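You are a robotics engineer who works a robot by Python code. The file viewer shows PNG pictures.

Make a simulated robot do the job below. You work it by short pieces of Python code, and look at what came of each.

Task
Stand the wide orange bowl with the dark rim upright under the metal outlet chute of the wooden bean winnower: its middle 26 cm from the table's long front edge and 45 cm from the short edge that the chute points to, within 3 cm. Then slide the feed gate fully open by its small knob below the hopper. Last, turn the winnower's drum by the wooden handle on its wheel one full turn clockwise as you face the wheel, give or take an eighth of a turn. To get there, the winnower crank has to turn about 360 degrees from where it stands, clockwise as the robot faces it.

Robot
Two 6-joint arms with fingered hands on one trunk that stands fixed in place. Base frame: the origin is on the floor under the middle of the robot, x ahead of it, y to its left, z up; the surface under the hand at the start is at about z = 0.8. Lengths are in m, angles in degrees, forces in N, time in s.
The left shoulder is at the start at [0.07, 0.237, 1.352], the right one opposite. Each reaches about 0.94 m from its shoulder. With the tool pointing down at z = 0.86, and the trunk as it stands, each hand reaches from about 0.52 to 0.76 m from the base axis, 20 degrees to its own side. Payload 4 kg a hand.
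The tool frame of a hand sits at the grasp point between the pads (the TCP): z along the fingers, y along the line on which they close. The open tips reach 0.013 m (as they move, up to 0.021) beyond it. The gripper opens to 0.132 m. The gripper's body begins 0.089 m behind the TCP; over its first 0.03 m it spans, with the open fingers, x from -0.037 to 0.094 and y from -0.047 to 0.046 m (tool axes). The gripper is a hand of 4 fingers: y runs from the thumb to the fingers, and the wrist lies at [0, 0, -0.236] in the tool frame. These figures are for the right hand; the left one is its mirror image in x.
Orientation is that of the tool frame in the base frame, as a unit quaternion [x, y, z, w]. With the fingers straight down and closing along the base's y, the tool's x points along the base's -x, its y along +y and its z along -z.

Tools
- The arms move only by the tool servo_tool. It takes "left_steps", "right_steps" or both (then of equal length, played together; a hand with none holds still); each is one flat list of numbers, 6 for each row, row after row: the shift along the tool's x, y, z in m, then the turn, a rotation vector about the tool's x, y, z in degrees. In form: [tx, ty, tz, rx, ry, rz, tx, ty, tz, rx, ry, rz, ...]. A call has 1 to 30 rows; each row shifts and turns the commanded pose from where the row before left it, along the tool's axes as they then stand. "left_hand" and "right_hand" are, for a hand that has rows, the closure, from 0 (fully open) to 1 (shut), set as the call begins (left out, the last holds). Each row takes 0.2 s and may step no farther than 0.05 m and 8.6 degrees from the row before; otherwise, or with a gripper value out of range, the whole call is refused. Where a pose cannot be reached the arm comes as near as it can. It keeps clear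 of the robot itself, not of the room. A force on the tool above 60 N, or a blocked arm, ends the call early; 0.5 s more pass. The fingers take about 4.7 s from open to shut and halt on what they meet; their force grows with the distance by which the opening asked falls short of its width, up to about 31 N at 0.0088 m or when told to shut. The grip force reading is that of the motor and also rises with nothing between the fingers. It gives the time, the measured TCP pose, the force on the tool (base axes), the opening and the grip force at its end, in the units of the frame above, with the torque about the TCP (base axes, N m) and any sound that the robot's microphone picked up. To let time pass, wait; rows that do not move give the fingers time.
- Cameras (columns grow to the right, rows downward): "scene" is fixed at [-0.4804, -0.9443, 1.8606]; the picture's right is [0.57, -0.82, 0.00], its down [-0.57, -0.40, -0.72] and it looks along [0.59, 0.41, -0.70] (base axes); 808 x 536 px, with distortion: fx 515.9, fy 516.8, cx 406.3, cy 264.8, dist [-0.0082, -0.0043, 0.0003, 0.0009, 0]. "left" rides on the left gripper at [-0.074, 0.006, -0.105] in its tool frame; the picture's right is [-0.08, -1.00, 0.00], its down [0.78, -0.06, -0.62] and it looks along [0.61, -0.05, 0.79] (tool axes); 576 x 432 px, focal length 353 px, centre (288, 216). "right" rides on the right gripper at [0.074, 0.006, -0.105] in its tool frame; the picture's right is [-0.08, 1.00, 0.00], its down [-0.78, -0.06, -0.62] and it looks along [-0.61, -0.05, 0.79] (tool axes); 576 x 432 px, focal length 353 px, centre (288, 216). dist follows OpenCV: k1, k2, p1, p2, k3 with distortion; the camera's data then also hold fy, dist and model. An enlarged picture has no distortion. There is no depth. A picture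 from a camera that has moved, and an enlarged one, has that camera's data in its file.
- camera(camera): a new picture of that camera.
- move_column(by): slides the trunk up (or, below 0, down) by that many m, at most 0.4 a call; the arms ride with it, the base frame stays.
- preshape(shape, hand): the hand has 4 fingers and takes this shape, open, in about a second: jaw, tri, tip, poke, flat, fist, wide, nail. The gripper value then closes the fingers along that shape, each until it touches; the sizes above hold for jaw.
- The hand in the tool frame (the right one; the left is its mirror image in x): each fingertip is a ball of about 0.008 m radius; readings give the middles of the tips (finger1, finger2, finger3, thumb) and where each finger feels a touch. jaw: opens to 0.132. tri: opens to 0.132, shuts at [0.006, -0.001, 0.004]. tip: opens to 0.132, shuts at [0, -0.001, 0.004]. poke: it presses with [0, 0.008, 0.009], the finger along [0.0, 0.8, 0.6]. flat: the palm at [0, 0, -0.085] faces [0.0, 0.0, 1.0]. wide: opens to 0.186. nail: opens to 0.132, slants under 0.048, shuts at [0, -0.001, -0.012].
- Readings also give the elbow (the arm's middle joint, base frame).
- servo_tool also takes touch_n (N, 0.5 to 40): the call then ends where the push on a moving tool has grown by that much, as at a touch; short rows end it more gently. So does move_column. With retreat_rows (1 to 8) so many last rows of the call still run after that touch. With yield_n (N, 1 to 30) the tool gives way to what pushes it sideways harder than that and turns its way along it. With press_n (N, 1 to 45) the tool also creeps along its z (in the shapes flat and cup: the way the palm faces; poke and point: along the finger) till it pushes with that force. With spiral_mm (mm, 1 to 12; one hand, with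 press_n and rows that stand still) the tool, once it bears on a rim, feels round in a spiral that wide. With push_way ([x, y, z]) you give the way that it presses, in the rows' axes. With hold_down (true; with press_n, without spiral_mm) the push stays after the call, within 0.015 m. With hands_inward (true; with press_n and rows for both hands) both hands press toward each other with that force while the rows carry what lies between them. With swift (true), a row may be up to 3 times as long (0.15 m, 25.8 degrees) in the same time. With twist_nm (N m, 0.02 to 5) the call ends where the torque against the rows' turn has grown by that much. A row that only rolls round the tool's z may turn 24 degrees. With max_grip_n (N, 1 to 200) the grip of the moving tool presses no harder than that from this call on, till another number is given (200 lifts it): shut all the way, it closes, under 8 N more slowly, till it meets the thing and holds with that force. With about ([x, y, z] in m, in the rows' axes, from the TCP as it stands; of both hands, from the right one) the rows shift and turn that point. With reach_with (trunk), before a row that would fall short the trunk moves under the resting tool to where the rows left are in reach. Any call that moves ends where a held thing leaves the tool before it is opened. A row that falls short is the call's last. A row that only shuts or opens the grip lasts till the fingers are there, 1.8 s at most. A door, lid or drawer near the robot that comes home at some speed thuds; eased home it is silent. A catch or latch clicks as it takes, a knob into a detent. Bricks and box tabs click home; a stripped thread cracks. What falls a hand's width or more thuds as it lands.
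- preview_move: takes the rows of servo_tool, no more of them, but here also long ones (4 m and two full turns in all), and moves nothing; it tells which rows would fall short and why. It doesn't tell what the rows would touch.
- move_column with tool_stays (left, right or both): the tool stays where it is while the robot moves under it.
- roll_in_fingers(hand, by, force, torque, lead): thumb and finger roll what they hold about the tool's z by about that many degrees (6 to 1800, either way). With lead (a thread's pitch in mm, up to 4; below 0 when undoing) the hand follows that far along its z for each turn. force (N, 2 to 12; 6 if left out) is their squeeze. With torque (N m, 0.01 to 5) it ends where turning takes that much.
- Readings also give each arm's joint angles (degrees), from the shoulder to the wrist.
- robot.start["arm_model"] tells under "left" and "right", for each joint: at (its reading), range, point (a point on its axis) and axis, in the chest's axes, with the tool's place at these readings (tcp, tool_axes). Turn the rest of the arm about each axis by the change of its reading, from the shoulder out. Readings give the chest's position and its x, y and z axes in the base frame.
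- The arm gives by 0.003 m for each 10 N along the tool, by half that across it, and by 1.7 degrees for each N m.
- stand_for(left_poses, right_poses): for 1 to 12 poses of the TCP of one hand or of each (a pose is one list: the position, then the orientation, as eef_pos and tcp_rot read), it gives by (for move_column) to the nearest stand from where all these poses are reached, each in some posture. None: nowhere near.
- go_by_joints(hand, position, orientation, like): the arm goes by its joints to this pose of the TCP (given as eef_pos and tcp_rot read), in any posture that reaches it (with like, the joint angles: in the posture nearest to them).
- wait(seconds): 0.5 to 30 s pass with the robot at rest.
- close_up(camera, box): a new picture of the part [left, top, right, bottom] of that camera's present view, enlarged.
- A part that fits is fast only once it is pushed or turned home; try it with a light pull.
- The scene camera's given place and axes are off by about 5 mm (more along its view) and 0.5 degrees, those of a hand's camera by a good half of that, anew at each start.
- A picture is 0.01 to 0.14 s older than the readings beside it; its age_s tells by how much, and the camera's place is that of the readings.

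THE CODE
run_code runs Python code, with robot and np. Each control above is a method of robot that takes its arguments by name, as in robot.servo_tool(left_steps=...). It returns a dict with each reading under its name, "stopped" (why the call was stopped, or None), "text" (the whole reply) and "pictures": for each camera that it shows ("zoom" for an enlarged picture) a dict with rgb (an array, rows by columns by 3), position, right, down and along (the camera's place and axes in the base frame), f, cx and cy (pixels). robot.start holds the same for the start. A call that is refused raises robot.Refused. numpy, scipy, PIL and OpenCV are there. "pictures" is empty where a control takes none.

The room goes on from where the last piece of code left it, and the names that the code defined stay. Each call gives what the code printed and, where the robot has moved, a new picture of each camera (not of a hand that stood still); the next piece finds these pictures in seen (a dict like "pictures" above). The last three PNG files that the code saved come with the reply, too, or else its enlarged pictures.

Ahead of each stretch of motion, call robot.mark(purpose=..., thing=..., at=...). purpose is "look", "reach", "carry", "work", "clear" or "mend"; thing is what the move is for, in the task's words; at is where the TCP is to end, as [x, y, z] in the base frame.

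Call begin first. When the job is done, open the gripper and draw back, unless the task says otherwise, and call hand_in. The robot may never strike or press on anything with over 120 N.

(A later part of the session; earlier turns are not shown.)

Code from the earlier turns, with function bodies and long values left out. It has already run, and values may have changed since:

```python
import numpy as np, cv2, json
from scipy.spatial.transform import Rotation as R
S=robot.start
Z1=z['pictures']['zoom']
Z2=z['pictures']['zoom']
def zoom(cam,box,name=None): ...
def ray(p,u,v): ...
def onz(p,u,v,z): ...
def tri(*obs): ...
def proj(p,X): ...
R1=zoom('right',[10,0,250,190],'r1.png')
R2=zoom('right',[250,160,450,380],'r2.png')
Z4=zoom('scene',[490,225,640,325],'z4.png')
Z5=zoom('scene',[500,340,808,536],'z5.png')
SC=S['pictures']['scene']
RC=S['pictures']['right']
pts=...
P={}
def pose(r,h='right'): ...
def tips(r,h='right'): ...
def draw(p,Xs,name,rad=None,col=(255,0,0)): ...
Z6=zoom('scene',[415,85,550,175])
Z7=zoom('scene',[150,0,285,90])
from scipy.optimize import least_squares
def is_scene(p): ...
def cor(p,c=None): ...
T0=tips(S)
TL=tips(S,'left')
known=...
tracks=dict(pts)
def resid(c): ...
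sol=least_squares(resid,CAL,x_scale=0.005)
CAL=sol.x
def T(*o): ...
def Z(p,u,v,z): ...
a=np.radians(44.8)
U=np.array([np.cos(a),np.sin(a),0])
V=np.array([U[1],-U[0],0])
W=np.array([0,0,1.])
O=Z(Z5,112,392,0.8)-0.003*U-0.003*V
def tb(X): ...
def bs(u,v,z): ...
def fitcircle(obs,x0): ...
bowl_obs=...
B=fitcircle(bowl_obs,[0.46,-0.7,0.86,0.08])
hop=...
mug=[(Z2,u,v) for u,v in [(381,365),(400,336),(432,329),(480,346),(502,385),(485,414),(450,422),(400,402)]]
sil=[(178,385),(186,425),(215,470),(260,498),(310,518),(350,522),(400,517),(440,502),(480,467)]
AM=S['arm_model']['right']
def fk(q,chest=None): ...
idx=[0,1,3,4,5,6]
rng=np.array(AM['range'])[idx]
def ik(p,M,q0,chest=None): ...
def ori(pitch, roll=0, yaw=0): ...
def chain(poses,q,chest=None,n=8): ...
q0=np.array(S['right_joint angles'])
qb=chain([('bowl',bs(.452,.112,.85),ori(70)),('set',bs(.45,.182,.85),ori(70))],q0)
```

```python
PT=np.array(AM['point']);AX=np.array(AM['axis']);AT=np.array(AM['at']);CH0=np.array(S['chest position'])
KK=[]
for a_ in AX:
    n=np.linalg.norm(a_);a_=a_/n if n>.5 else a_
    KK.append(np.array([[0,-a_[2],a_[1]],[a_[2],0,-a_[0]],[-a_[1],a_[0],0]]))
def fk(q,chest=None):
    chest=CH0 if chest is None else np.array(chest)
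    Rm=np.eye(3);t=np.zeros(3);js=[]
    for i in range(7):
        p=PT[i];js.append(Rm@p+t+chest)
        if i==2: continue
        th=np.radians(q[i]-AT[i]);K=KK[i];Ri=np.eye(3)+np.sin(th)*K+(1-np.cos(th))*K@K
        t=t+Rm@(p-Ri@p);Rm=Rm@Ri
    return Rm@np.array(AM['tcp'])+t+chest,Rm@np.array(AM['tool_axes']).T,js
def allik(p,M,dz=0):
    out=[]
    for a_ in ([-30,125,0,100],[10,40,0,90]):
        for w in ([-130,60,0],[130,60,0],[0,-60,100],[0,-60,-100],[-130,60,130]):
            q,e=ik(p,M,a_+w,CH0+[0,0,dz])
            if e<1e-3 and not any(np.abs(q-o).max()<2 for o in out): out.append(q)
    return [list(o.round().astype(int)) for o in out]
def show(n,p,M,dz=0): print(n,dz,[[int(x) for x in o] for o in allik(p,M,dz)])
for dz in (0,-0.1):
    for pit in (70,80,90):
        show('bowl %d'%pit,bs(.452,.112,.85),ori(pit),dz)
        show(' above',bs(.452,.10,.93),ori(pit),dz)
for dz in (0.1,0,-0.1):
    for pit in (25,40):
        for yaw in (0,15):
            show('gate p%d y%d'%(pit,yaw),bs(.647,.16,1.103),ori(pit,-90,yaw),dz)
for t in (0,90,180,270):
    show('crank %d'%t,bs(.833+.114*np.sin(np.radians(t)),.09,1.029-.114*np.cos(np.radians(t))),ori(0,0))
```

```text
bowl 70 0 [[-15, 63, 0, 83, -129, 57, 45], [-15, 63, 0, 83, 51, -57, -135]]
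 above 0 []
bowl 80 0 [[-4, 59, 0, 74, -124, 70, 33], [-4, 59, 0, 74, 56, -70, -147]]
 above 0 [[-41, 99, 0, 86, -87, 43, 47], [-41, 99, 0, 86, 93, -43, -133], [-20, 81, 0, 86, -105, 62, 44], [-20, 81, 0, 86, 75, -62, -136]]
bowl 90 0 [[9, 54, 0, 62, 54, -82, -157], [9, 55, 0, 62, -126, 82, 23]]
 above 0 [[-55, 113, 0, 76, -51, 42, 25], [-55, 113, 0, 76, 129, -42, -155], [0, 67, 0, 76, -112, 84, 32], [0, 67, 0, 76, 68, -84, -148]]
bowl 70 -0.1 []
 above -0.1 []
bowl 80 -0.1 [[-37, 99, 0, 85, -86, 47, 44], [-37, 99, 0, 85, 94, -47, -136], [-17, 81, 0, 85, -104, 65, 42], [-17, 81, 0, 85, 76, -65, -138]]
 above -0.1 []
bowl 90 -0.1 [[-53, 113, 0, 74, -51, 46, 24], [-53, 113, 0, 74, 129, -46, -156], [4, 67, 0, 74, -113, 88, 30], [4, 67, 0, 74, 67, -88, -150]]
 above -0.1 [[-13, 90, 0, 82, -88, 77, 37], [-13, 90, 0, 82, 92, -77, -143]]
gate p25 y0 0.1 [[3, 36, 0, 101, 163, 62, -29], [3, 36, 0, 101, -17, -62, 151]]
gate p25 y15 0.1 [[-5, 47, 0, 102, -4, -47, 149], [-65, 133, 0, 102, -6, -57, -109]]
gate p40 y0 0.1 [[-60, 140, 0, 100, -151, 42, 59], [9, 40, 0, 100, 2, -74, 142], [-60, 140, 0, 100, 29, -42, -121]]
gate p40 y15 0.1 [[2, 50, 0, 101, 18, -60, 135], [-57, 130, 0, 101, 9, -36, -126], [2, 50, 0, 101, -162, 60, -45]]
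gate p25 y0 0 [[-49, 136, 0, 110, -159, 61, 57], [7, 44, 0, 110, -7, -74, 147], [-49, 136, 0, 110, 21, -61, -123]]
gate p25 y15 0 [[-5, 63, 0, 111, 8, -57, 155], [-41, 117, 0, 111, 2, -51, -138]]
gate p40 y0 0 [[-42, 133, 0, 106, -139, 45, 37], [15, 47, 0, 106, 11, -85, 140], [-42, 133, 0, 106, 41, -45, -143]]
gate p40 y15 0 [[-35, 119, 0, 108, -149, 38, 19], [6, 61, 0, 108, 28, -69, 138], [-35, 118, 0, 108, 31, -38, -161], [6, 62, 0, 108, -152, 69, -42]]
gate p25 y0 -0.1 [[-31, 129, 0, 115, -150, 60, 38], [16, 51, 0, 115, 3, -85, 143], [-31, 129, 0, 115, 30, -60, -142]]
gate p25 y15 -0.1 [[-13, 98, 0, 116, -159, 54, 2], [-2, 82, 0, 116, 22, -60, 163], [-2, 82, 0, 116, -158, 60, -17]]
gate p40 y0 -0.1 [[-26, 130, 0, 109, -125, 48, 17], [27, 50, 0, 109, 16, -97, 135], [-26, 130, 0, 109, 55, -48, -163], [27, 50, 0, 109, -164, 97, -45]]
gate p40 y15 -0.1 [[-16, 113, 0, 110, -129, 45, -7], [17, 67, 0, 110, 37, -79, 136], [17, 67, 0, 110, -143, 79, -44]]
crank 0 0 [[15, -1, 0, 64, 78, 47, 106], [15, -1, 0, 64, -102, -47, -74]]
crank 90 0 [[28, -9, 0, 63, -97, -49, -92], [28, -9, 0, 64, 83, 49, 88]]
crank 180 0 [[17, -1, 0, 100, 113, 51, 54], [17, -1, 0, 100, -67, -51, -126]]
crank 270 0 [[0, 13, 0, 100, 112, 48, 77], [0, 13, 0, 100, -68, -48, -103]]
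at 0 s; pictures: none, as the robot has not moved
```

```python
def jpath(qa,qb,n=10):
    for s in np.linspace(0,1,n+1):
        q=np.array(qa)*(1-s)+np.array(qb)*s;p,M,js=fk(q)
        print(round(s,2),'tcp',tb(p).round(3),'thumb',tb(p-0.08*M[:,1]).round(2),'fing',tb(p+0.08*M[:,1]).round(2),'cam',tb(p+M@[.09,0,-.1]).round(2),'wrist',tb(js[5]).round(2),'elb',tb(js[3]).round(2))
ql=[-4,60,0,74,-124,70,33]
for pit,v,z in [(80,.113,.85),(80,.10,.92),(84,.11,.93),(85,.11,.95),(80,.113,.865),(80,.183,.865),(80,.17,.92),(75,.12,.94)]:
    q,e=ik(bs(.452,v,z),ori(pit),ql);print(pit,v,z,q.round(),round(e,4))
qa,_=ik(bs(.452,.11,.935),ori(84),ql)
jpath(q0,qa)
for pit in (30,35,40,45):
    for yaw in (5,10,15,20):
        o=[]
        M=ori(pit,-90,yaw)
        for p in (bs(.647,.16,1.103),bs(.647,.09,1.103),bs(.647,.16,1.103)-0.07*M[:,2]):
            q,e=ik(p,M,[6,62,0,108,-152,69,-42]);o.append((int(q[1]),int(q[4]),round(float(e),3)))
        print(pit,yaw,o)
```

```text
80 0.113 0.85 [  -3.   59.    0.   74. -124.   70.   32.] 0.0
80 0.1 0.92 [ -17.   77.    0.   85. -109.   65.   43.] 0.0
84 0.11 0.93 [  -6.   71.    0.   80. -112.   76.   36.] 0.0
85 0.11 0.95 [  -6.   73.    0.   80. -108.   77.   36.] 0.0
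80 0.113 0.865 [  -5.   62.    0.   76. -122.   70.   34.] 0.0
80 0.183 0.865 [  18.   52.    0.   53. -134.   75.   17.] 0.0
80 0.17 0.92 [  11.   60.    0.   65. -126.   79.   24.] 0.0
75 0.12 0.94 [ -22.   83.    0.   87. -107.   57.   47.] 0.0
0.0 tcp [ 0.598 -0.004  1.237] thumb [0.54 0.05 1.24] fing [ 0.65 -0.06  1.24] cam [ 0.53 -0.07  1.34] wrist [ 0.6  -0.    1.47] elb [ 0.33 -0.21  1.54]
0.1 tcp [0.587 0.021 1.22 ] thumb [0.54 0.08 1.22] fing [ 0.64 -0.04  1.22] cam [ 0.51 -0.04  1.32] wrist [0.58 0.01 1.46] elb [ 0.32 -0.2   1.51]
0.2 tcp [0.574 0.044 1.2  ] thumb [0.53 0.11 1.2 ] fing [ 0.62 -0.02  1.2 ] cam [ 0.5  -0.01  1.29] wrist [0.56 0.03 1.44] elb [ 0.3  -0.19  1.48]
0.3 tcp [0.559 0.065 1.176] thumb [0.52 0.13 1.18] fing [ 0.6  -0.    1.17] cam [0.48 0.01 1.27] wrist [0.54 0.05 1.41] elb [ 0.3  -0.19  1.45]
0.4 tcp [0.544 0.083 1.15 ] thumb [0.51 0.15 1.15] fing [0.58 0.01 1.15] cam [0.46 0.03 1.24] wrist [0.53 0.06 1.38] elb [ 0.29 -0.18  1.42]
0.5 tcp [0.528 0.098 1.121] thumb [0.5  0.17 1.13] fing [0.56 0.02 1.11] cam [0.44 0.05 1.21] wrist [0.51 0.07 1.35] elb [ 0.28 -0.18  1.39]
0.6 tcp [0.512 0.109 1.088] thumb [0.49 0.18 1.1 ] fing [0.54 0.03 1.08] cam [0.42 0.07 1.18] wrist [0.5  0.08 1.32] elb [ 0.28 -0.18  1.36]
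0.7 tcp [0.496 0.116 1.053] thumb [0.48 0.19 1.06] fing [0.51 0.04 1.04] cam [0.4  0.08 1.14] wrist [0.48 0.09 1.29] elb [ 0.28 -0.19  1.33]
0.8 tcp [0.48  0.119 1.016] thumb [0.47 0.2  1.03] fing [0.49 0.04 1.01] cam [0.39 0.09 1.11] wrist [0.47 0.09 1.25] elb [ 0.28 -0.19  1.3 ]
0.9 tcp [0.466 0.117 0.976] thumb [0.46 0.2  0.99] fing [0.47 0.04 0.97] cam [0.37 0.1  1.07] wrist [0.46 0.09 1.21] elb [ 0.28 -0.2   1.27]
1.0 tcp [0.452 0.11  0.935] thumb [0.45 0.19 0.94] fing [0.45 0.03 0.93] cam [0.36 0.1  1.03] wrist [0.45 0.09 1.17] elb [ 0.28 -0.2   1.24]
30 5 [(58, -163, 0.019), (67, -163, 0.021), (68, -163, 0.01)]
30 10 [(60, -163, 0.01), (72, -163, 0.013), (80, -163, 0.0)]
30 15 [(63, -163, 0.001), (80, -163, 0.008), (90, -162, 0.012)]
30 20 [(70, -160, 0.0), (85, -163, 0.011), (90, -162, 0.026)]
35 5 [(54, -163, 0.008), (61, -163, 0.009), (61, -162, 0.0)]
35 10 [(56, -162, 0.0), (64, -163, 0.0), (79, -154, 0.0)]
35 15 [(62, -157, 0.0), (77, -159, 0.0), (90, -152, 0.011)]
35 20 [(69, -152, 0.0), (90, -159, 0.006), (90, -150, 0.023)]
40 5 [(51, -163, 0.0), (56, -163, 0.0), (61, -156, 0.0)]
40 10 [(56, -157, 0.0), (64, -157, 0.0), (74, -148, 0.0)]
40 15 [(61, -151, 0.0), (75, -152, 0.0), (90, -142, 0.007)]
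40 20 [(67, -146, 0.0), (90, -149, 0.004), (90, -140, 0.018)]
45 5 [(50, -159, 0.0), (56, -157, 0.0), (59, -152, 0.0)]
45 10 [(55, -153, 0.0), (63, -151, 0.0), (69, -143, 0.0)]
45 15 [(59, -147, 0.0), (72, -145, 0.0), (90, -133, 0.001)]
45 20 [(63, -141, 0.0), (90, -140, 0.001), (90, -130, 0.011)]
at 0 s; pictures: none, as the robot has not moved
```

```python
def rep(r):
    global L
    L=r;p,M=pose(r)
    print('t',r['t'],'stop',r['stopped'],'tcp',tb(p),'q',np.round(r['right_joint angles']),'open',r['right_opening'],'grip',r['right_grip_force'])
    F=np.array(r['right_ft_force']);m=np.array(r['right_moment']);print('   F(uvz)',np.round([F@U,F@V,F[2]],1),'M',np.round([m@U,m@V,m[2]],2),'chest',r.get('chest position'))
pg=bs(.451,.11,.935)
robot.mark(purpose='reach',thing='wide orange bowl with the dark rim',at=[float(x) for x in bs(.452,.113,.85)])
r=robot.go_by_joints(hand='right',position=pg.tolist(),orientation=R.from_matrix(ori(84)).as_quat().tolist(),like=qa.tolist());rep(r);print(r['text'])
```

```text
t 3.1 stop None tcp [0.4503 0.1102 0.9338] q [  -6.   71.    0.   80. -111.   76.   36.] open 0.1322 grip 0.0
   F(uvz) [-1.  -0.7 -0.3] M [ 0.01 -0.01 -0.03] chest [0.0019, 0.0004, 1.3512]
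t: 3.1
left_eef_pos: [0.4351, 0.3704, 1.2366]
left_tcp_rot: [0.0, 1.0, 0.001, -0.001]
left_ft_force: [-0.1, 0.4, 0.2]
left_moment: [0.02, 0.0, -0.03]
left_opening: 0.1316
left_grip_force: 0.0
left_shape: jaw
left_fingertips: [[-0.0228, 0.0738, 0.0044], [0.0005, 0.0737, 0.0049], [0.0223, 0.0734, 0.0053], [0.0001, -0.0758, 0.0043]]
left_joint angles: [-8.2, 142.2, 0.0, 119.5, -44.8, 59.4, -69.5]
left_elbow: [0.1395, 0.4553, 1.6246]
right_eef_pos: [0.4321, -0.6808, 0.9338]
right_tcp_rot: [-0.379, 0.924, -0.049, 0.021]
right_ft_force: [-1.2, -0.2, -0.3]
right_moment: [0.0, 0.02, -0.03]
right_opening: 0.1322
right_grip_force: 0.0
right_shape: jaw
right_fingertips: [[0.023, 0.0738, 0.005], [-0.0002, 0.0742, 0.005], [-0.0231, 0.0735, 0.0046], [-0.0007, -0.0744, 0.0039]]
right_joint angles: [-6.2, 71.3, 0.0, 79.8, -110.9, 75.7, 36.3]
right_elbow: [0.0908, -0.573, 1.2372]
trunk travel left (down, up): [-0.834, 0.106]
chest position: [0.0019, 0.0004, 1.3512]
chest axes: [[1.0, -0.0001, -0.0002], [0.0001, 1.0, 0.0001], [0.0002, -0.0001, 1.0]]
at 3 s; pictures: scene, right
```

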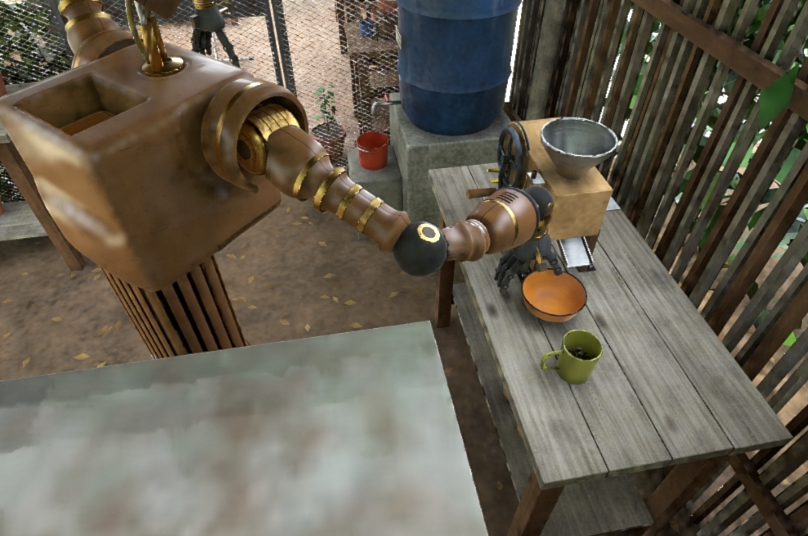

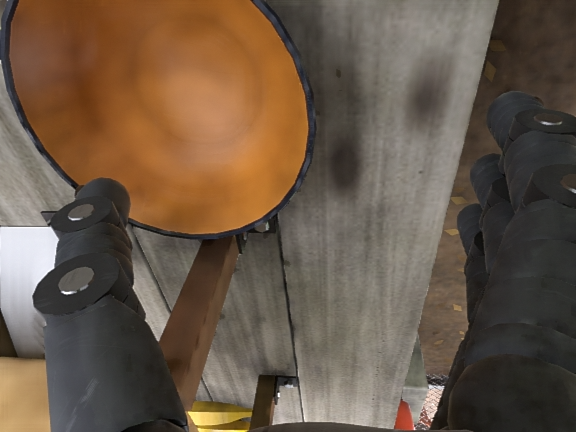

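```python
RB=seen['right']
o2=[(RB,u,v) for u,v in [(4,40),(15,105),(50,162),(150,229),(200,236),(262,221),(300,180),(312,120),(296,58),(262,6)]]
B=fitcircle(bowl_obs+o2,B)
print('edge',tb(Z(RB,499,0,.8)),tb(Z(RB,440,235,.8)),tb(Z(RB,398,410,.8)))
print('bolt',proj(cor(RB),P['bolt_near']),proj(cor(RB),P['bolt_far']))
Z8=zoom('scene',[450,115,585,205],'z8.png')
Z9=zoom('scene',[480,230,630,330],'z9.png')
```

```text
[0.4522 0.1898 0.8663] [ 0.4895 -0.736   0.8663  0.0831] 0.0016835673150970565
edge [0.4124 0.0042 0.8   ] [0.5883 0.0042 0.8   ] [0.9318 0.0015 0.8   ]
bolt [261.7025 228.266 ] [287.8701 387.0689]
z8.png (539, 808, 3) 3085.1 -261.6 895.6
z9.png (539, 808, 3) 2777.1 -396.8 187.7
at 3 s; pictures: z8.png, z9.png
```

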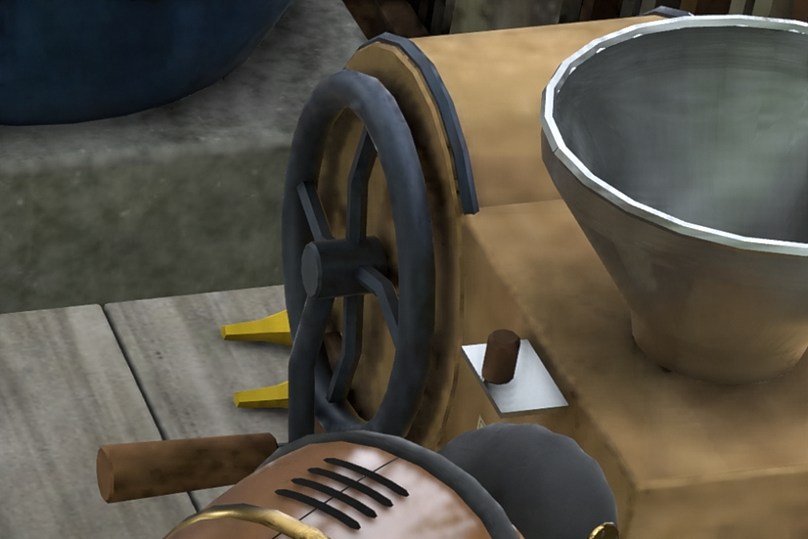

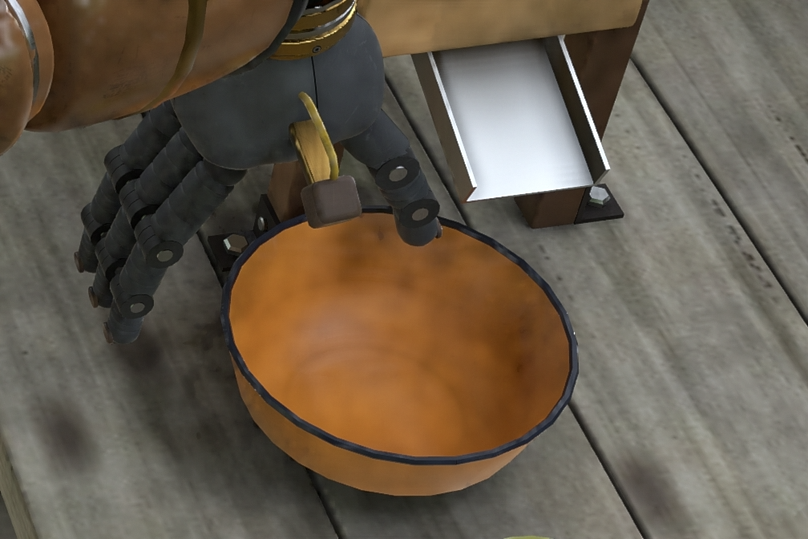

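```python
CMD=[pg.copy(),ori(84)]
def rows_from(poses,start):
    p,M=start;out=[]
    for p2,M2 in poses:
        out+=list(M.T@(p2-p))+list(np.degrees(R.from_matrix(M.T@M2).as_rotvec()));p,M=p2,M2
    return [float(x) for x in out]
def line(a,b,n,ease=True):
    rv=R.from_matrix(a[1].T@b[1]).as_rotvec();o=[]
    for s in np.linspace(0,1,n+1)[1:]:
        if ease: s=0.5*s+0.5*(3*s*s-2*s**3)
        o.append((a[0]+(b[0]-a[0])*s,a[1]@R.from_rotvec(rv*s).as_matrix()))
    return o
def run(poses,**kw):
    global CMD
    r=robot.servo_tool(right_steps=rows_from(poses,CMD),**kw);rep(r)
    CMD=list(pose(r)) if r['stopped'] else list(poses[-1])
    print('   err',(tb(pose(r)[0])-tb(poses[-1][0])).round(4),np.degrees(R.from_matrix(poses[-1][1].T@pose(r)[1]).as_rotvec()).round(1))
    return r
gb=(bs(.452,.1135,.849),ori(80))
r=run(line(CMD,gb,12),right_hand=0.7)
r=run([gb],right_hand=1.0,max_grip_n=20)
print(r['text'])
Z9=zoom('scene',[480,230,630,330],'z9.png')
```

```text
t 5.9 stop None tcp [0.4518 0.1131 0.8488] q [  -3.   59.    0.   73. -125.   70.   32.] open 0.0394 grip 0.1
   F(uvz) [0.4 0.4 0.2] M [-0.   -0.01 -0.03] chest [0.0019, 0.0003, 1.3512]
   err [-0.0002 -0.0004 -0.0002] [ 0.1 -0.2  0.2]
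t 9.1 stop None tcp [0.4517 0.1143 0.8505] q [  -3.   59.    0.   74. -125.   70.   32.] open 0.0019 grip 19.8
   F(uvz) [ 0.2  0.4 -0.1] M [ 0.04 -0.03  0.02] chest [0.0022, 0.0002, 1.3512]
   err [-0.0003  0.0008  0.0015] [ 0.1 -0.   0.2]
t: 9.1
left_eef_pos: [0.4353, 0.3702, 1.2366]
left_tcp_rot: [0.0, 1.0, 0.001, -0.001]
left_ft_force: [-0.3, 0.0, 0.6]
left_mean force: [-0.08, 0.07, 0.05]
left_moment: [0.02, 0.01, 0.0]
left_opening: 0.1316
left_grip_force: 0.1
left_shape: jaw
left_fingertips: [[-0.0228, 0.0738, 0.0044], [0.0005, 0.0737, 0.0049], [0.0223, 0.0734, 0.0053], [0.0001, -0.0758, 0.0043]]
left_joint angles: [-8.2, 142.2, 0.0, 119.5, -44.8, 59.4, -69.5]
left_elbow: [0.1395, 0.4553, 1.6246]
right_eef_pos: [0.436, -0.6828, 0.8505]
right_tcp_rot: [-0.378, 0.922, -0.081, 0.034]
right_ft_force: [0.4, -0.1, -0.1]
right_mean force: [0.27, -0.1, 0.09]
right_moment: [0.01, 0.05, 0.02]
right_opening: 0.0019
right_grip_force: 19.8
right_shape: jaw
right_fingertips: [[0.0234, 0.0045, 0.0037], [0.0002, 0.0072, 0.0055], [-0.0232, 0.0049, 0.004], [0.0003, -0.0091, 0.0022]]
right_touch: [[0.0209, -0.0012, 0.0034], [0.0006, 0.0009, 0.0038], [-0.0211, 0.0, 0.0034], [-0.0008, -0.0021, 0.0027]]
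right_joint angles: [-3.2, 59.0, 0.0, 73.6, -124.6, 69.8, 32.5]
right_elbow: [0.0936, -0.545, 1.1652]
right joints allow a turn about the tool's z of: [140.0, -200.0]
trunk travel left (down, up): [-0.834, 0.106]
chest position: [0.0022, 0.0002, 1.3512]
chest axes: [[1.0, -0.0001, -0.0004], [0.0001, 1.0, 0.0003], [0.0004, -0.0003, 1.0]]
z9.png (539, 808, 3) 2777.1 -396.8 187.7
at 9 s; pictures: scene, right, z9.png
```

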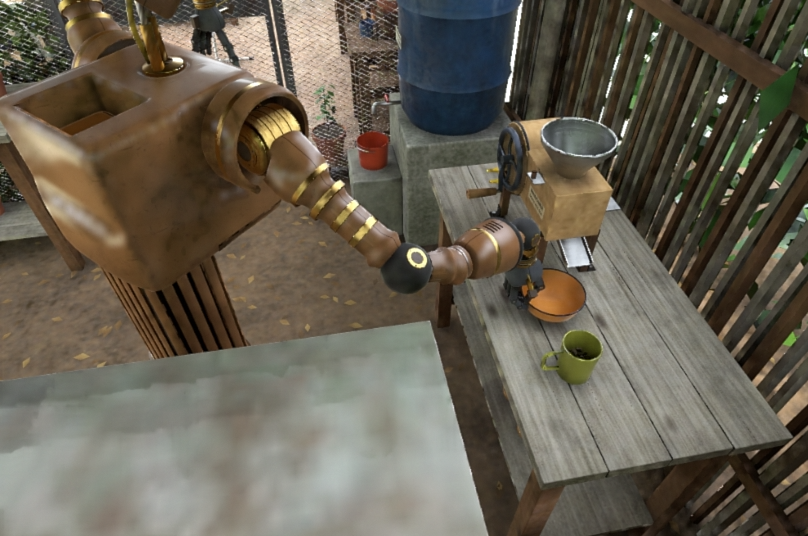

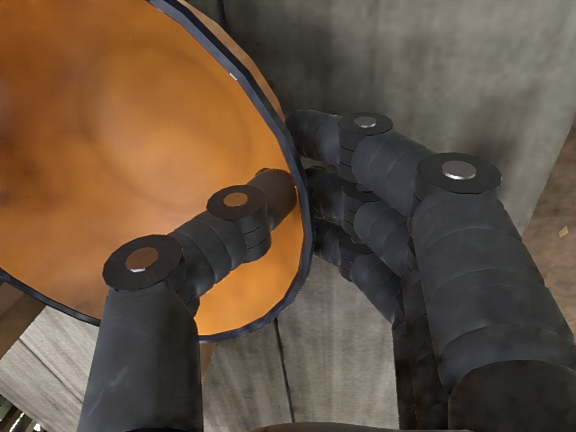

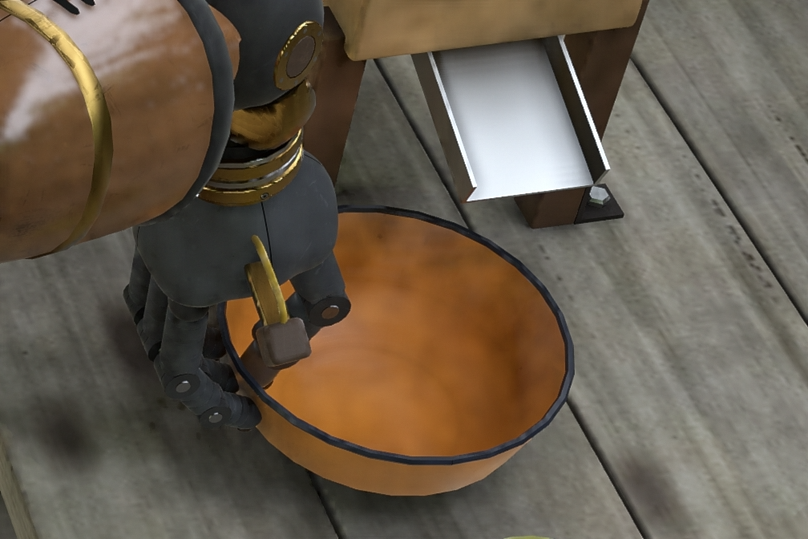

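```python
ge=bs(.449,.1865,.849)
robot.mark(purpose='carry',thing='wide orange bowl with the dark rim',at=ge.tolist())
ss=[0,0.02,.08,.2,.35,.5,.65,.8,.92,.98,1,1]; hh=[.004,.009,.013,.015,.015,.015,.015,.014,.011,.007,.003,0]
r=run([(gb[0]+(ge-gb[0])*s+W*h,gb[1]) for s,h in zip(ss,hh)])
print(r.get('right_touch'))
Z9=zoom('scene',[490,230,640,330],'z9.png')
```

```text
t 12.0 stop None tcp [0.4479 0.1861 0.8497] q [  21.   50.    0.   48. -136.   72.   14.] open 0.0016 grip 20.7
   F(uvz) [ 0.4 -0.2 -1. ] M [-0.01  0.03 -0.02] chest [0.002, 0.0003, 1.3512]
   err [-0.0011 -0.0004  0.0007] [ 0.1 -0.2  0.2]
[[0.0212, -0.0008, 0.0029], [-0.0001, 0.0012, 0.0034], [-0.021, -0.0001, 0.0039], [0.0001, -0.0025, 0.0035]]
z9.png (539, 808, 3) 2775.7 -450.4 187.7
at 12 s; pictures: scene, right, z9.png
```

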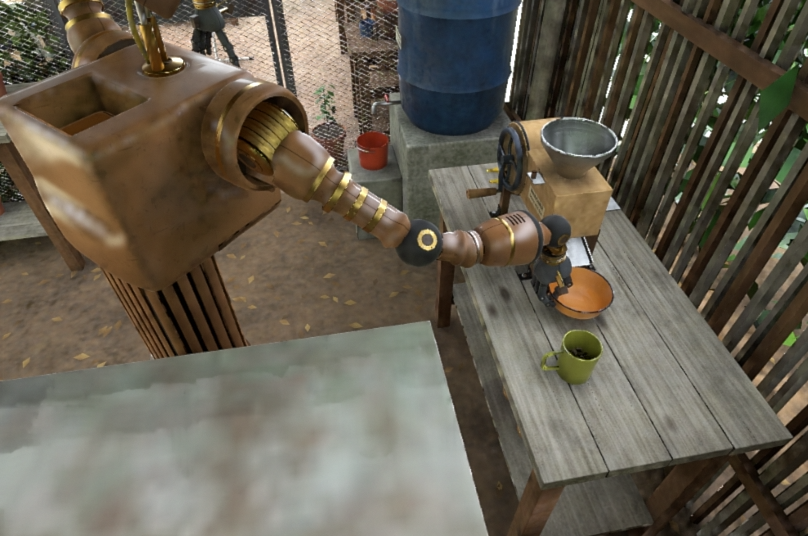

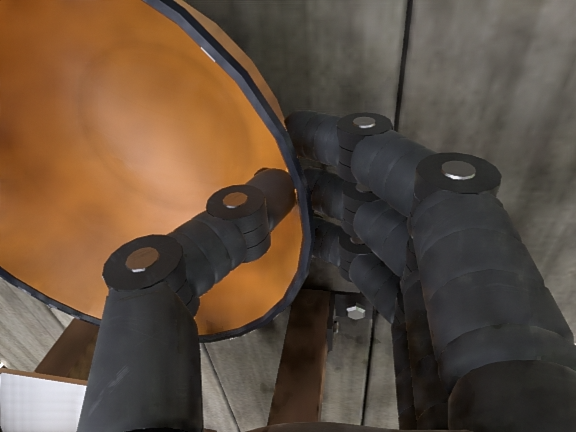

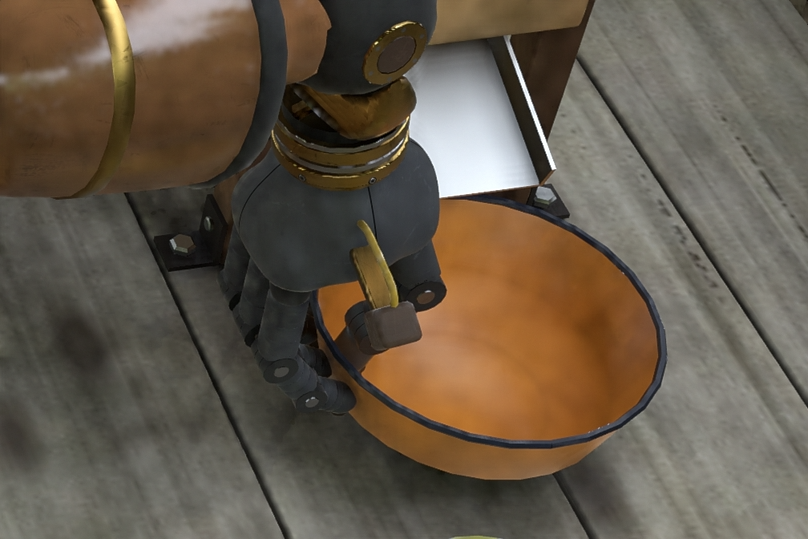

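```python
RB2=seen['right']
B2=fitcircle([(Z9,u,v) for u,v in [(314,300),(470,199),(560,222),(630,272),(662,340),(645,396),(590,436),(520,444),(440,428),(370,390)]]+[(RB2,u,v) for u,v in [(160,0),(240,75),(290,155),(307,240),(280,305),(215,338),(60,309),(0,273)]],B)
def sd_box(X,lo,hi):
    d=np.maximum(np.maximum(np.array(lo)-X,X-np.array(hi)),0);return np.linalg.norm(d)
GV=0.1565;TH=2
def obst(X,skip=()):
    X=tb(X);d={}
    d['table']=sd_box(X,[0,0,.7],[1.15,.58,.8])
    d['body']=sd_box(X,[.543,.186,.935],[.95,.34,1.108])
    d['chute']=sd_box(X,[.48,.226,.905],[.56,.3,.96])
    d['leg']=min(sd_box(X,[.56,.17,.8],[.587,.2,.96]),sd_box(X,[.85,.17,.8],[.877,.2,.96]))
    d['gate']=sd_box(X,[.622,GV,1.087],[.673,.19,1.091]);d['knob']=sd_box(X,[.64,GV,1.09],[.655,GV+.014,1.113])
    d['hopper']=min(np.hypot(max(np.hypot(X[0]-.648,X[1]-.262)-rr,0),X[2]-zz) for rr,zz in zip(np.linspace(.036,.094,8),np.linspace(1.11,1.203,8)))
    d['wheel']=np.hypot(max(np.hypot(X[0]-.833,X[2]-1.029)-.125,0),max(.142-X[1],0))
    hu,hz=.833+.114*np.sin(np.radians(TH)),1.029-.114*np.cos(np.radians(TH))
    d['handle']=sd_box(X,[hu-.012,.054,hz-.012],[hu+.012,.15,hz+.012])
    d['bowl']=np.hypot(np.hypot(X[0]-.449,X[1]-.262)-.083,max(X[2]-.868,0))
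    d['mug']=np.hypot(max(np.hypot(X[0]-.253,X[1]-.173)-.045,0),max(X[2]-.9,0))
    return min((v,k) for k,v in d.items() if k not in skip)
def handpts(half,tip=False):
    o=[([0,-half-.009,.004],.009),([0,-half*.6-.04,-.04],.013),([0,-.035,-.09],.015),([0,0,-.115],.047),([0,0,-.17],.04),([0,0,-.236],.06),([.078,.006,-.105],.022)]
    for x in (-.023,0,.023):
        if tip and x: o+=[([x,.102,-.01],.012),([x,.07,-.05],.012)]
        else: o+=[([x,half+.008,.005],.009),([x,half*.6+.04,-.04],.012)]
    return o
def check(poses,q,half=.02,tip=False,skip=(),step=1):
    last=None
    for i,(p,M) in enumerate(poses):
        q,e=ik(p,M,q,L['chest position']);h=half[i] if hasattr(half,'__len__') else half
        c=min((obst(p+M@np.array(x),skip)[0]-rr,obst(p+M@np.array(x),skip)[1],j) for j,(x,rr) in enumerate(handpts(h,tip)))
        st=(0,0) if last is None else (np.linalg.norm(p-last[0]),np.degrees(R.from_matrix(last[1].T@M).magnitude()));last=(p,M)
        if i%step==0: print(i,tb(p).round(3),q.round(),round(e,4),'clr %.3f %s %d'%c,'step %.3f %.1f'%st)
    return q
from scipy.interpolate import PchipInterpolator,CubicSpline
def spline(ts,keys):
    f=PchipInterpolator(ts,np.array(keys,float));return [(bs(*f(t)[:3]),ori(*f(t)[3:])) for t in range(1,ts[-1]+1)]
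Mg=ori(40,-90,10);pre=tb(bs(.6473,.1626,1.103)-0.06*Mg[:,2]);print(pre)
path1=spline([0,5,10,17,25],[[.449,.1865,.849,80,0,0],[.449,.165,.915,80,0,0],[.48,.11,.99,76,-22,0],[.57,.10,1.09,57,-60,4],[*pre,40,-90,10]])
check(path1,L['right_joint angles'],half=np.maximum(.066-np.arange(25)*.0028,.02),tip=True)
print(robot.preview_move(right_steps=rows_from(path1,CMD))['text'])
```

```text
[0.4489 0.2611 0.8657] [ 0.5374 -0.7889  0.8657  0.0828] 0.001664635766248479
[0.6393 0.1173 1.1416]
0 [0.449 0.185 0.861] [  19.   52.    0.   51. -134.   74.   16.] 0.0 clr 0.018 chute 1 step 0.000 0.0
1 [0.449 0.181 0.874] [  17.   54.    0.   55. -133.   75.   18.] 0.0 clr 0.018 chute 1 step 0.013 0.0
2 [0.449 0.177 0.888] [  15.   55.    0.   59. -130.   77.   20.] 0.0 clr 0.018 chute 1 step 0.014 0.0
3 [0.449 0.171 0.901] [  12.   58.    0.   63. -128.   78.   23.] 0.0 clr 0.018 chute 1 step 0.015 0.0
4 [0.449 0.165 0.915] [   9.   60.    0.   66. -125.   78.   25.] 0.0 clr 0.019 chute 1 step 0.015 0.0
5 [0.451 0.156 0.929] [   5.   63.    0.   71. -122.   78.   27.] 0.0 clr 0.020 chute 0 step 0.017 1.5
6 [0.456 0.142 0.944] [  -0.   68.    0.   77. -117.   76.   29.] 0.0 clr 0.023 chute 0 step 0.021 4.0
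7 [0.463 0.128 0.96 ] [  -8.   75.    0.   83. -112.   72.   30.] 0.0 clr 0.036 chute 0 step 0.022 5.4
8 [0.472 0.116 0.975] [ -20.   87.    0.   89. -103.   61.   31.] 0.0 clr 0.042 body 1 step 0.021 5.9
9 [0.48 0.11 0.99] [ -21.   90.    0.   91. -102.   61.   29.] 0.0053 clr 0.035 body 1 step 0.018 5.5
10 [0.49  0.108 1.005] [ -19.   90.    0.   93. -104.   63.   27.] 0.0087 clr 0.030 body 1 step 0.018 5.5
11 [0.502 0.105 1.021] [ -16.   90.    0.   96. -107.   65.   24.] 0.0114 clr 0.032 body 1 step 0.020 6.4
12 [0.516 0.103 1.037] [ -15.   90.    0.  100. -111.   67.   22.] 0.0132 clr 0.041 body 1 step 0.021 6.9
13 [0.53  0.102 1.053] [ -13.   90.    0.  103. -115.   68.   20.] 0.0137 clr 0.049 body 0 step 0.021 7.2
14 [0.545 0.101 1.067] [ -12.   90.    0.  106. -119.   69.   17.] 0.0131 clr 0.049 gate 1 step 0.020 7.1
15 [0.558 0.1   1.08 ] [ -11.   90.    0.  109. -122.   70.   15.] 0.0117 clr 0.044 gate 0 step 0.019 6.7
16 [0.57 0.1  1.09] [ -10.   90.    0.  112. -125.   70.   12.] 0.0098 clr 0.041 gate 0 step 0.016 6.0
17 [0.58  0.1   1.099] [ -10.   90.    0.  113. -128.   70.    9.] 0.0078 clr 0.041 gate 0 step 0.014 5.5
18 [0.59  0.101 1.107] [  -9.   90.    0.  115. -130.   69.    6.] 0.0055 clr 0.042 gate 0 step 0.013 5.3
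19 [0.6   0.103 1.115] [  -9.   90.    0.  116. -133.   69.    3.] 0.003 clr 0.040 knob 0 step 0.012 5.2
20 [0.609 0.105 1.122] [  -9.   90.    0.  117. -135.   68.    0.] 0.0004 clr 0.040 knob 0 step 0.012 5.0
21 [0.617 0.107 1.129] [ -15.  100.    0.  118. -135.   61.    6.] 0.0 clr 0.041 knob 0 step 0.011 4.8
22 [0.625 0.11  1.134] [ -18.  104.    0.  118. -137.   58.    7.] 0.0 clr 0.041 knob 0 step 0.010 4.5
23 [0.633 0.113 1.139] [ -20.  108.    0.  118. -140.   56.    9.] 0.0 clr 0.041 knob 0 step 0.009 4.3
24 [0.639 0.117 1.142] [ -22.  110.    0.  118. -142.   54.   10.] 0.0 clr 0.039 knob 9 step 0.008 4.0
right hand would fall short: row 10, 11, 12, 13 (row 10: the arm can't take that pose from this posture; short by 0.014 m and 4.0 degrees; another posture of the arm reaches the last pose; with reach_with the robot looks for a place from which the rows are in reach)
right fingertips at the last pose, as now bent (base frame): [[0.583, -0.566, 1.157], [0.57, -0.559, 1.139], [0.559, -0.55, 1.121], [0.578, -0.547, 1.14]]
at 12 s; pictures: scene
```

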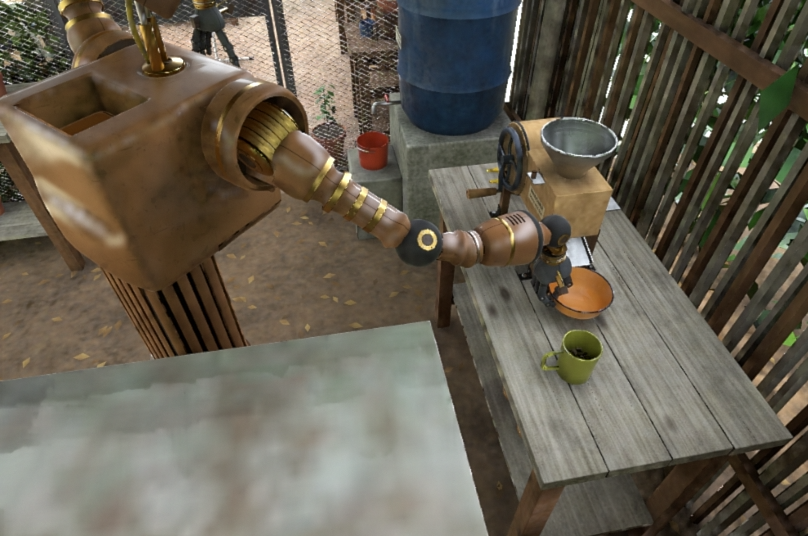

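```python
Mg=ori(40,-90,8);KN=bs(.6473,.1626,1.103);pre=tb(KN-0.055*Mg[:,2]);print(pre)
def jspline(ts,poses,q):
    qs=[]
    for p,M in poses:
        q,e=ik(p,M,q,L['chest position']);qs.append(q);print('key',q.round(),round(e,4))
    f=PchipInterpolator(ts,np.array(qs));o=[fk(f(t),L['chest position'])[:2] for t in range(1,ts[-1]+1)]
    o=[(p,R.from_matrix(M).as_matrix()) for p,M in o];o[-1]=poses[-1];return o
path1=jspline([0,5,12,22],[CMD,(bs(.449,.162,.92),ori(81)),(bs(.53,.10,1.0),ori(74,-35,0)),(bs(*pre),Mg)],L['right_joint angles'])
check(path1,L['right_joint angles'],half=np.maximum(.066-np.arange(25)*.0028,.02),tip=True)
print(robot.preview_move(right_steps=rows_from(path1,CMD))['text'])
```

```text
[0.6414 0.1209 1.1384]
key [  21.   50.    0.   48. -136.   73.   14.] 0.0
key [  10.   61.    0.   67. -124.   79.   25.] 0.0
key [  -5.   75.    0.   97. -118.   77.   19.] 0.0
key [   7.   64.    0.  117. -154.   82.  -31.] 0.0
0 [0.445 0.181 0.862] [  18.   53.    0.   52. -133.   75.   18.] 0.0 clr 0.025 chute 1 step 0.000 0.0
1 [0.444 0.175 0.876] [  16.   55.    0.   55. -130.   77.   21.] 0.0 clr 0.028 chute 1 step 0.015 1.4
2 [0.444 0.17  0.891] [  14.   57.    0.   59. -128.   78.   23.] 0.0 clr 0.028 chute 1 step 0.015 0.4
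3 [0.445 0.165 0.905] [  12.   59.    0.   63. -126.   79.   25.] 0.0 clr 0.025 chute 1 step 0.015 1.0
4 [0.449 0.162 0.92 ] [  10.   61.    0.   67. -124.   79.   25.] 0.0 clr 0.020 chute 1 step 0.015 2.5
5 [0.454 0.159 0.936] [   7.   63.    0.   71. -123.   79.   25.] 0.0 clr 0.014 chute 0 step 0.016 3.9
6 [0.46  0.154 0.952] [   4.   66.    0.   76. -122.   79.   25.] 0.0 clr 0.009 chute 0 step 0.018 4.9
7 [0.47  0.147 0.966] [   2.   68.    0.   80. -121.   78.   24.] 0.0 clr 0.020 chute 0 step 0.019 5.5
8 [0.482 0.137 0.979] [  -1.   71.    0.   85. -120.   78.   23.] 0.0 clr 0.024 body 1 step 0.020 5.9
9 [0.497 0.125 0.988] [  -3.   73.    0.   90. -119.   77.   22.] 0.0 clr 0.010 body 1 step 0.021 5.8
10 [0.513 0.112 0.995] [  -5.   75.    0.   94. -119.   77.   20.] 0.0 clr 0.020 body 1 step 0.022 5.4
11 [0.53 0.1  1.  ] [  -5.   75.    0.   97. -118.   77.   19.] 0.0 clr 0.036 body 1 step 0.021 4.6
12 [0.546 0.091 1.005] [  -5.   75.    0.  100. -119.   77.   17.] 0.0 clr 0.046 gate 1 step 0.019 4.5
13 [0.56  0.084 1.011] [  -5.   75.    0.  103. -120.   77.   14.] 0.0 clr 0.044 gate 1 step 0.017 5.5
14 [0.572 0.08  1.019] [  -5.   75.    0.  105. -122.   77.   11.] 0.0 clr 0.047 gate 1 step 0.015 6.3
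15 [0.583 0.078 1.028] [  -4.   74.    0.  108. -125.   78.    6.] 0.0 clr 0.055 gate 1 step 0.015 7.1
16 [0.594 0.08  1.039] [  -3.   73.    0.  110. -129.   78.    1.] 0.0 clr 0.062 gate 1 step 0.015 7.7
17 [0.604 0.084 1.053] [  -2.   72.    0.  112. -133.   79.   -4.] 0.0 clr 0.062 gate 0 step 0.018 8.1
18 [0.614 0.09  1.069] [  -1.   71.    0.  114. -137.   79.  -10.] 0.0 clr 0.053 gate 0 step 0.020 8.4
19 [0.624 0.099 1.089] [   1.   69.    0.  115. -142.   80.  -17.] 0.0 clr 0.045 gate 0 step 0.024 8.5
20 [0.633 0.109 1.112] [   4.   67.    0.  116. -148.   81.  -24.] 0.0 clr 0.038 knob 0 step 0.027 8.4
21 [0.641 0.121 1.138] [   7.   64.    0.  117. -154.   82.  -31.] 0.0 clr 0.035 knob 9 step 0.030 8.1
every row is in reach
right fingertips at the last pose, as now bent (base frame): [[0.587, -0.567, 1.154], [0.574, -0.56, 1.136], [0.563, -0.55, 1.118], [0.583, -0.548, 1.136]]
at 12 s; pictures: scene
```

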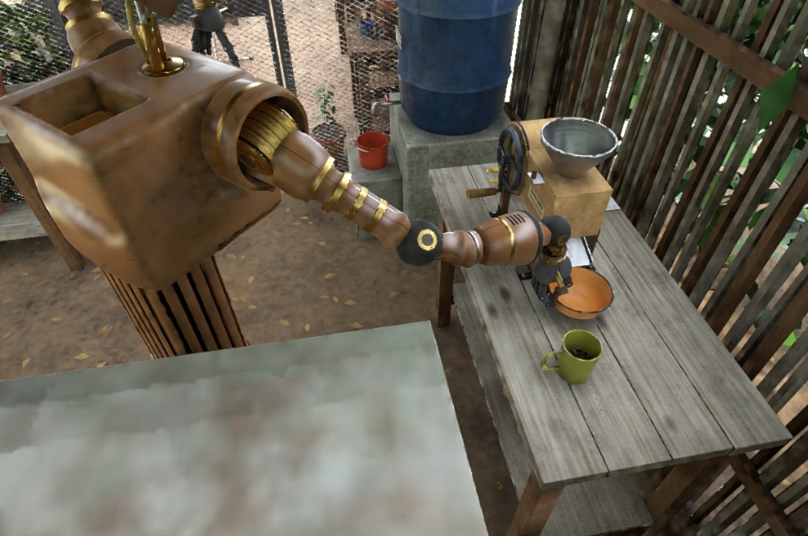

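```python
path1=spline([0,4,8,13,19,25],[[.449,.1865,.849,80,0,0],[.449,.168,.9,80,0,0],[.47,.118,.94,80,-8,0],[.535,.092,.98,72,-35,0],[.605,.096,1.06,55,-68,4],[*pre,40,-90,8]])
check(path1,L['right_joint angles'],half=np.maximum(.066-np.arange(25)*.0028,.02),tip=True)
print(robot.preview_move(right_steps=rows_from(path1,CMD))['text'])
```

```text
0 [0.449 0.184 0.863] [  19.   52.    0.   52. -134.   74.   16.] 0.0 clr 0.018 chute 1 step 0.000 0.0
1 [0.449 0.18  0.876] [  17.   54.    0.   56. -132.   76.   18.] 0.0 clr 0.018 chute 1 step 0.014 0.0
2 [0.449 0.175 0.888] [  14.   56.    0.   60. -130.   77.   21.] 0.0 clr 0.018 chute 1 step 0.014 0.0
3 [0.449 0.168 0.9  ] [  11.   58.    0.   63. -127.   77.   23.] 0.0 clr 0.018 chute 1 step 0.013 0.0
4 [0.451 0.158 0.911] [   7.   61.    0.   68. -124.   77.   26.] 0.0 clr 0.016 chute 1 step 0.015 0.7
5 [0.456 0.143 0.921] [   2.   64.    0.   74. -121.   77.   29.] 0.0 clr 0.018 chute 1 step 0.018 1.9
6 [0.463 0.129 0.931] [  -2.   68.    0.   79. -118.   75.   31.] 0.0 clr 0.031 chute 1 step 0.019 2.6
7 [0.47  0.118 0.94 ] [  -5.   70.    0.   83. -115.   74.   32.] 0.0 clr 0.044 chute 0 step 0.016 2.9
8 [0.48  0.111 0.948] [  -7.   72.    0.   86. -114.   74.   31.] 0.0 clr 0.041 body 1 step 0.015 3.8
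9 [0.492 0.103 0.956] [  -9.   74.    0.   90. -115.   73.   30.] 0.0 clr 0.031 body 1 step 0.016 5.4
10 [0.507 0.098 0.963] [ -10.   75.    0.   93. -116.   72.   28.] 0.0 clr 0.030 body 1 step 0.017 6.3
11 [0.522 0.094 0.971] [  -9.   75.    0.   97. -119.   73.   25.] 0.0 clr 0.036 leg 0 step 0.017 6.6
12 [0.535 0.092 0.98 ] [  -8.   73.    0.   99. -123.   74.   22.] 0.0 clr 0.043 leg 0 step 0.016 6.2
13 [0.548 0.092 0.991] [  -6.   72.    0.  102. -126.   76.   18.] 0.0 clr 0.053 leg 0 step 0.017 6.2
14 [0.561 0.093 1.004] [  -5.   71.    0.  104. -129.   78.   14.] 0.0 clr 0.045 gate 1 step 0.018 6.9
15 [0.573 0.093 1.018] [  -4.   70.    0.  107. -133.   79.    9.] 0.0 clr 0.043 gate 1 step 0.019 7.2
16 [0.585 0.094 1.032] [  -2.   69.    0.  109. -136.   80.    4.] 0.0 clr 0.047 gate 1 step 0.019 7.2
17 [0.596 0.095 1.046] [  -1.   68.    0.  111. -139.   81.   -1.] 0.0 clr 0.053 knob 1 step 0.018 6.8
18 [0.605 0.096 1.06 ] [  -0.   68.    0.  113. -142.   82.   -6.] 0.0 clr 0.048 gate 0 step 0.016 6.1
19 [0.613 0.098 1.073] [   1.   67.    0.  114. -144.   82.  -10.] 0.0 clr 0.044 gate 0 step 0.015 5.5
20 [0.62  0.101 1.086] [   2.   66.    0.  115. -147.   83.  -15.] 0.0 clr 0.042 gate 0 step 0.015 5.3
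21 [0.627 0.105 1.099] [   3.   65.    0.  116. -149.   83.  -19.] 0.0 clr 0.039 knob 0 step 0.015 5.0
22 [0.633 0.11  1.112] [   5.   64.    0.  116. -151.   83.  -24.] 0.0 clr 0.037 knob 0 step 0.015 4.8
23 [0.638 0.115 1.125] [   6.   64.    0.  117. -153.   83.  -28.] 0.0 clr 0.035 knob 0 step 0.015 4.5
24 [0.641 0.121 1.138] [   7.   64.    0.  117. -154.   82.  -31.] 0.0 clr 0.035 knob 9 step 0.015 4.1
every row is in reach
right fingertips at the last pose, as now bent (base frame): [[0.586, -0.567, 1.154], [0.574, -0.56, 1.136], [0.563, -0.551, 1.118], [0.582, -0.548, 1.136]]
at 12 s; pictures: scene
```

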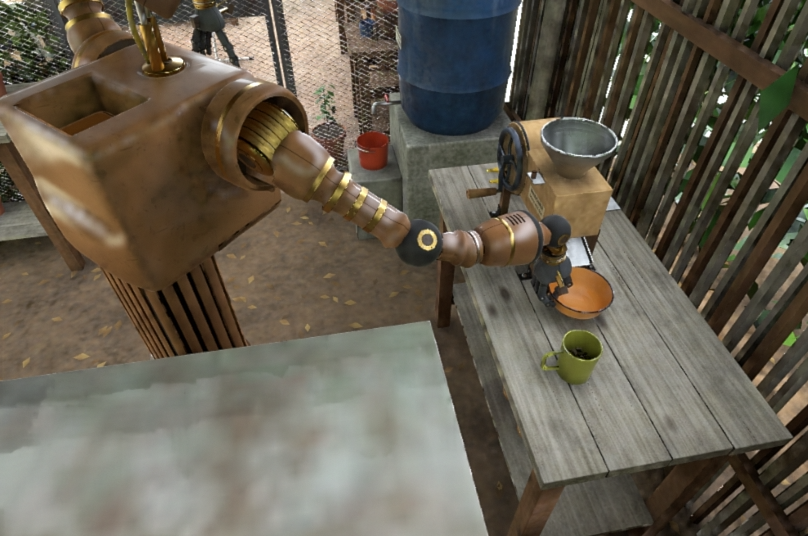

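```python
robot.mark(purpose='clear',thing='wide orange bowl with the dark rim',at=ge.tolist())
r=robot.preshape(shape='tip',hand='right');rep(r);print(r['right_fingertips'],r.get('right_touch'))
if r['right_opening']>0.1 and not r['stopped']:
    robot.mark(purpose='reach',thing='small knob of the feed gate',at=KN.tolist())
    r=run(path1,right_hand=0.7);print(r['right_fingertips'])
    Z10=zoom('scene',[490,230,640,330],'z10.png')
```

```text
t 12.9 stop None tcp [0.4478 0.1861 0.8498] q [  21.   50.    0.   48. -136.   72.   14.] open 0.1312 grip 0.0
   F(uvz) [0.1 0.3 1.2] M [-0.01 -0.01  0.02] chest [0.0021, 0.0005, 1.3512]
[[0.0236, 0.0933, -0.0045], [-0.0002, 0.0712, 0.0061], [-0.0229, 0.0979, -0.0079], [0.0, -0.067, 0.0068]] None
t 18.4 stop None tcp [0.6431 0.1198 1.1362] q [   8.   62.    0.  117. -155.   83.  -33.] open 0.0393 grip 0.0
   F(uvz) [-0.3 -0.1 -0.1] M [ 0.01 -0.06  0.01] chest [0.0023, 0.0005, 1.3512]
   err [ 0.0017 -0.0011 -0.0022] [-0.3 -0.1 -0. ]
[[0.023, 0.1014, -0.0109], [-0.0002, 0.0274, 0.005], [-0.0225, 0.1029, -0.013], [0.0005, -0.029, 0.0035]]
z10.png (539, 808, 3) 2775.7 -450.4 187.7
at 18 s; pictures: scene, right, z10.png
```

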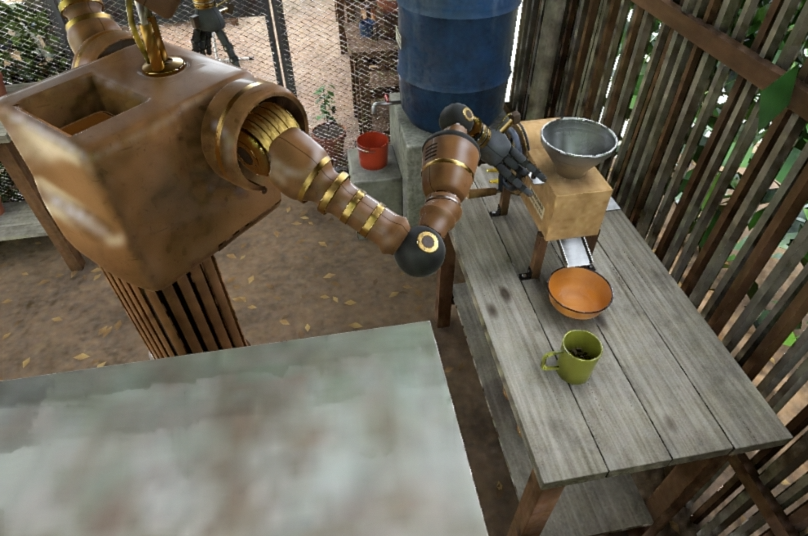

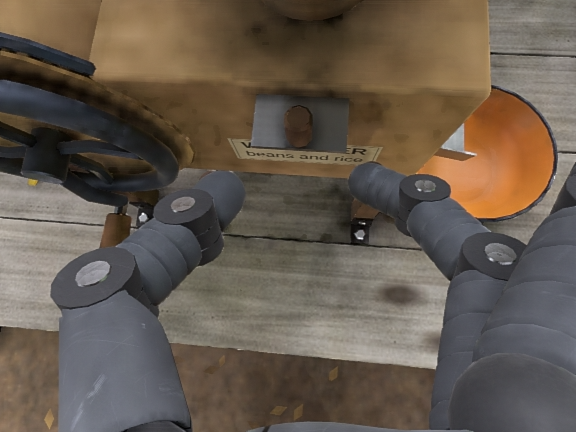

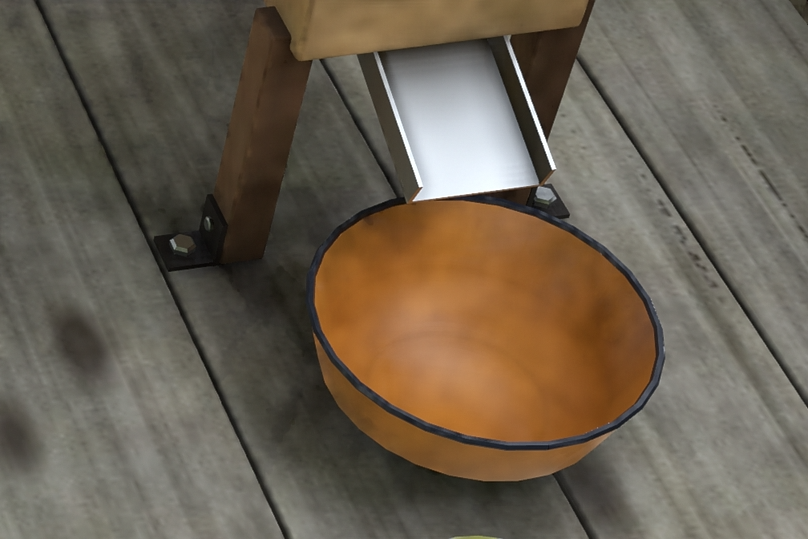

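```python
RG=seen['right']
G1=zoom('right',[220,65,390,190],'g1.png')
G2=zoom('right',[0,115,185,255],'g2.png')
G3=zoom('right',[320,200,400,260],'g3.png')
print(proj(cor(G1),P['knobtop']),[proj(cor(G1),P[k]) for k in ('plateA','plateB','plateC','plateD','lab1','lab2')],proj(cor(G2),P['hub']),proj(cor(G2),P['bolt_far']),proj(cor(G3),P['bolt_near']))
```

```text
g1.png (432, 576, 3) 1196.3 230.4 515.9
g2.png (432, 576, 3) 1089.5 888.7 311.7
g3.png (432, 576, 3) 2542.2 -230.4 115.2
[244.0738 188.3692] [array([ 87.1224, 280.1952]), array([408.5903, 301.8284]), array([416.7357, 120.4017]), array([107.5211, 103.7474]), array([ 13.7879, 252.7072]), array([539.6324, 284.7766])] [128.4221 192.5276] [439.5692 318.2315] [286.4913 255.9731]
at 18 s; pictures: g1.png, g2.png, g3.png
```

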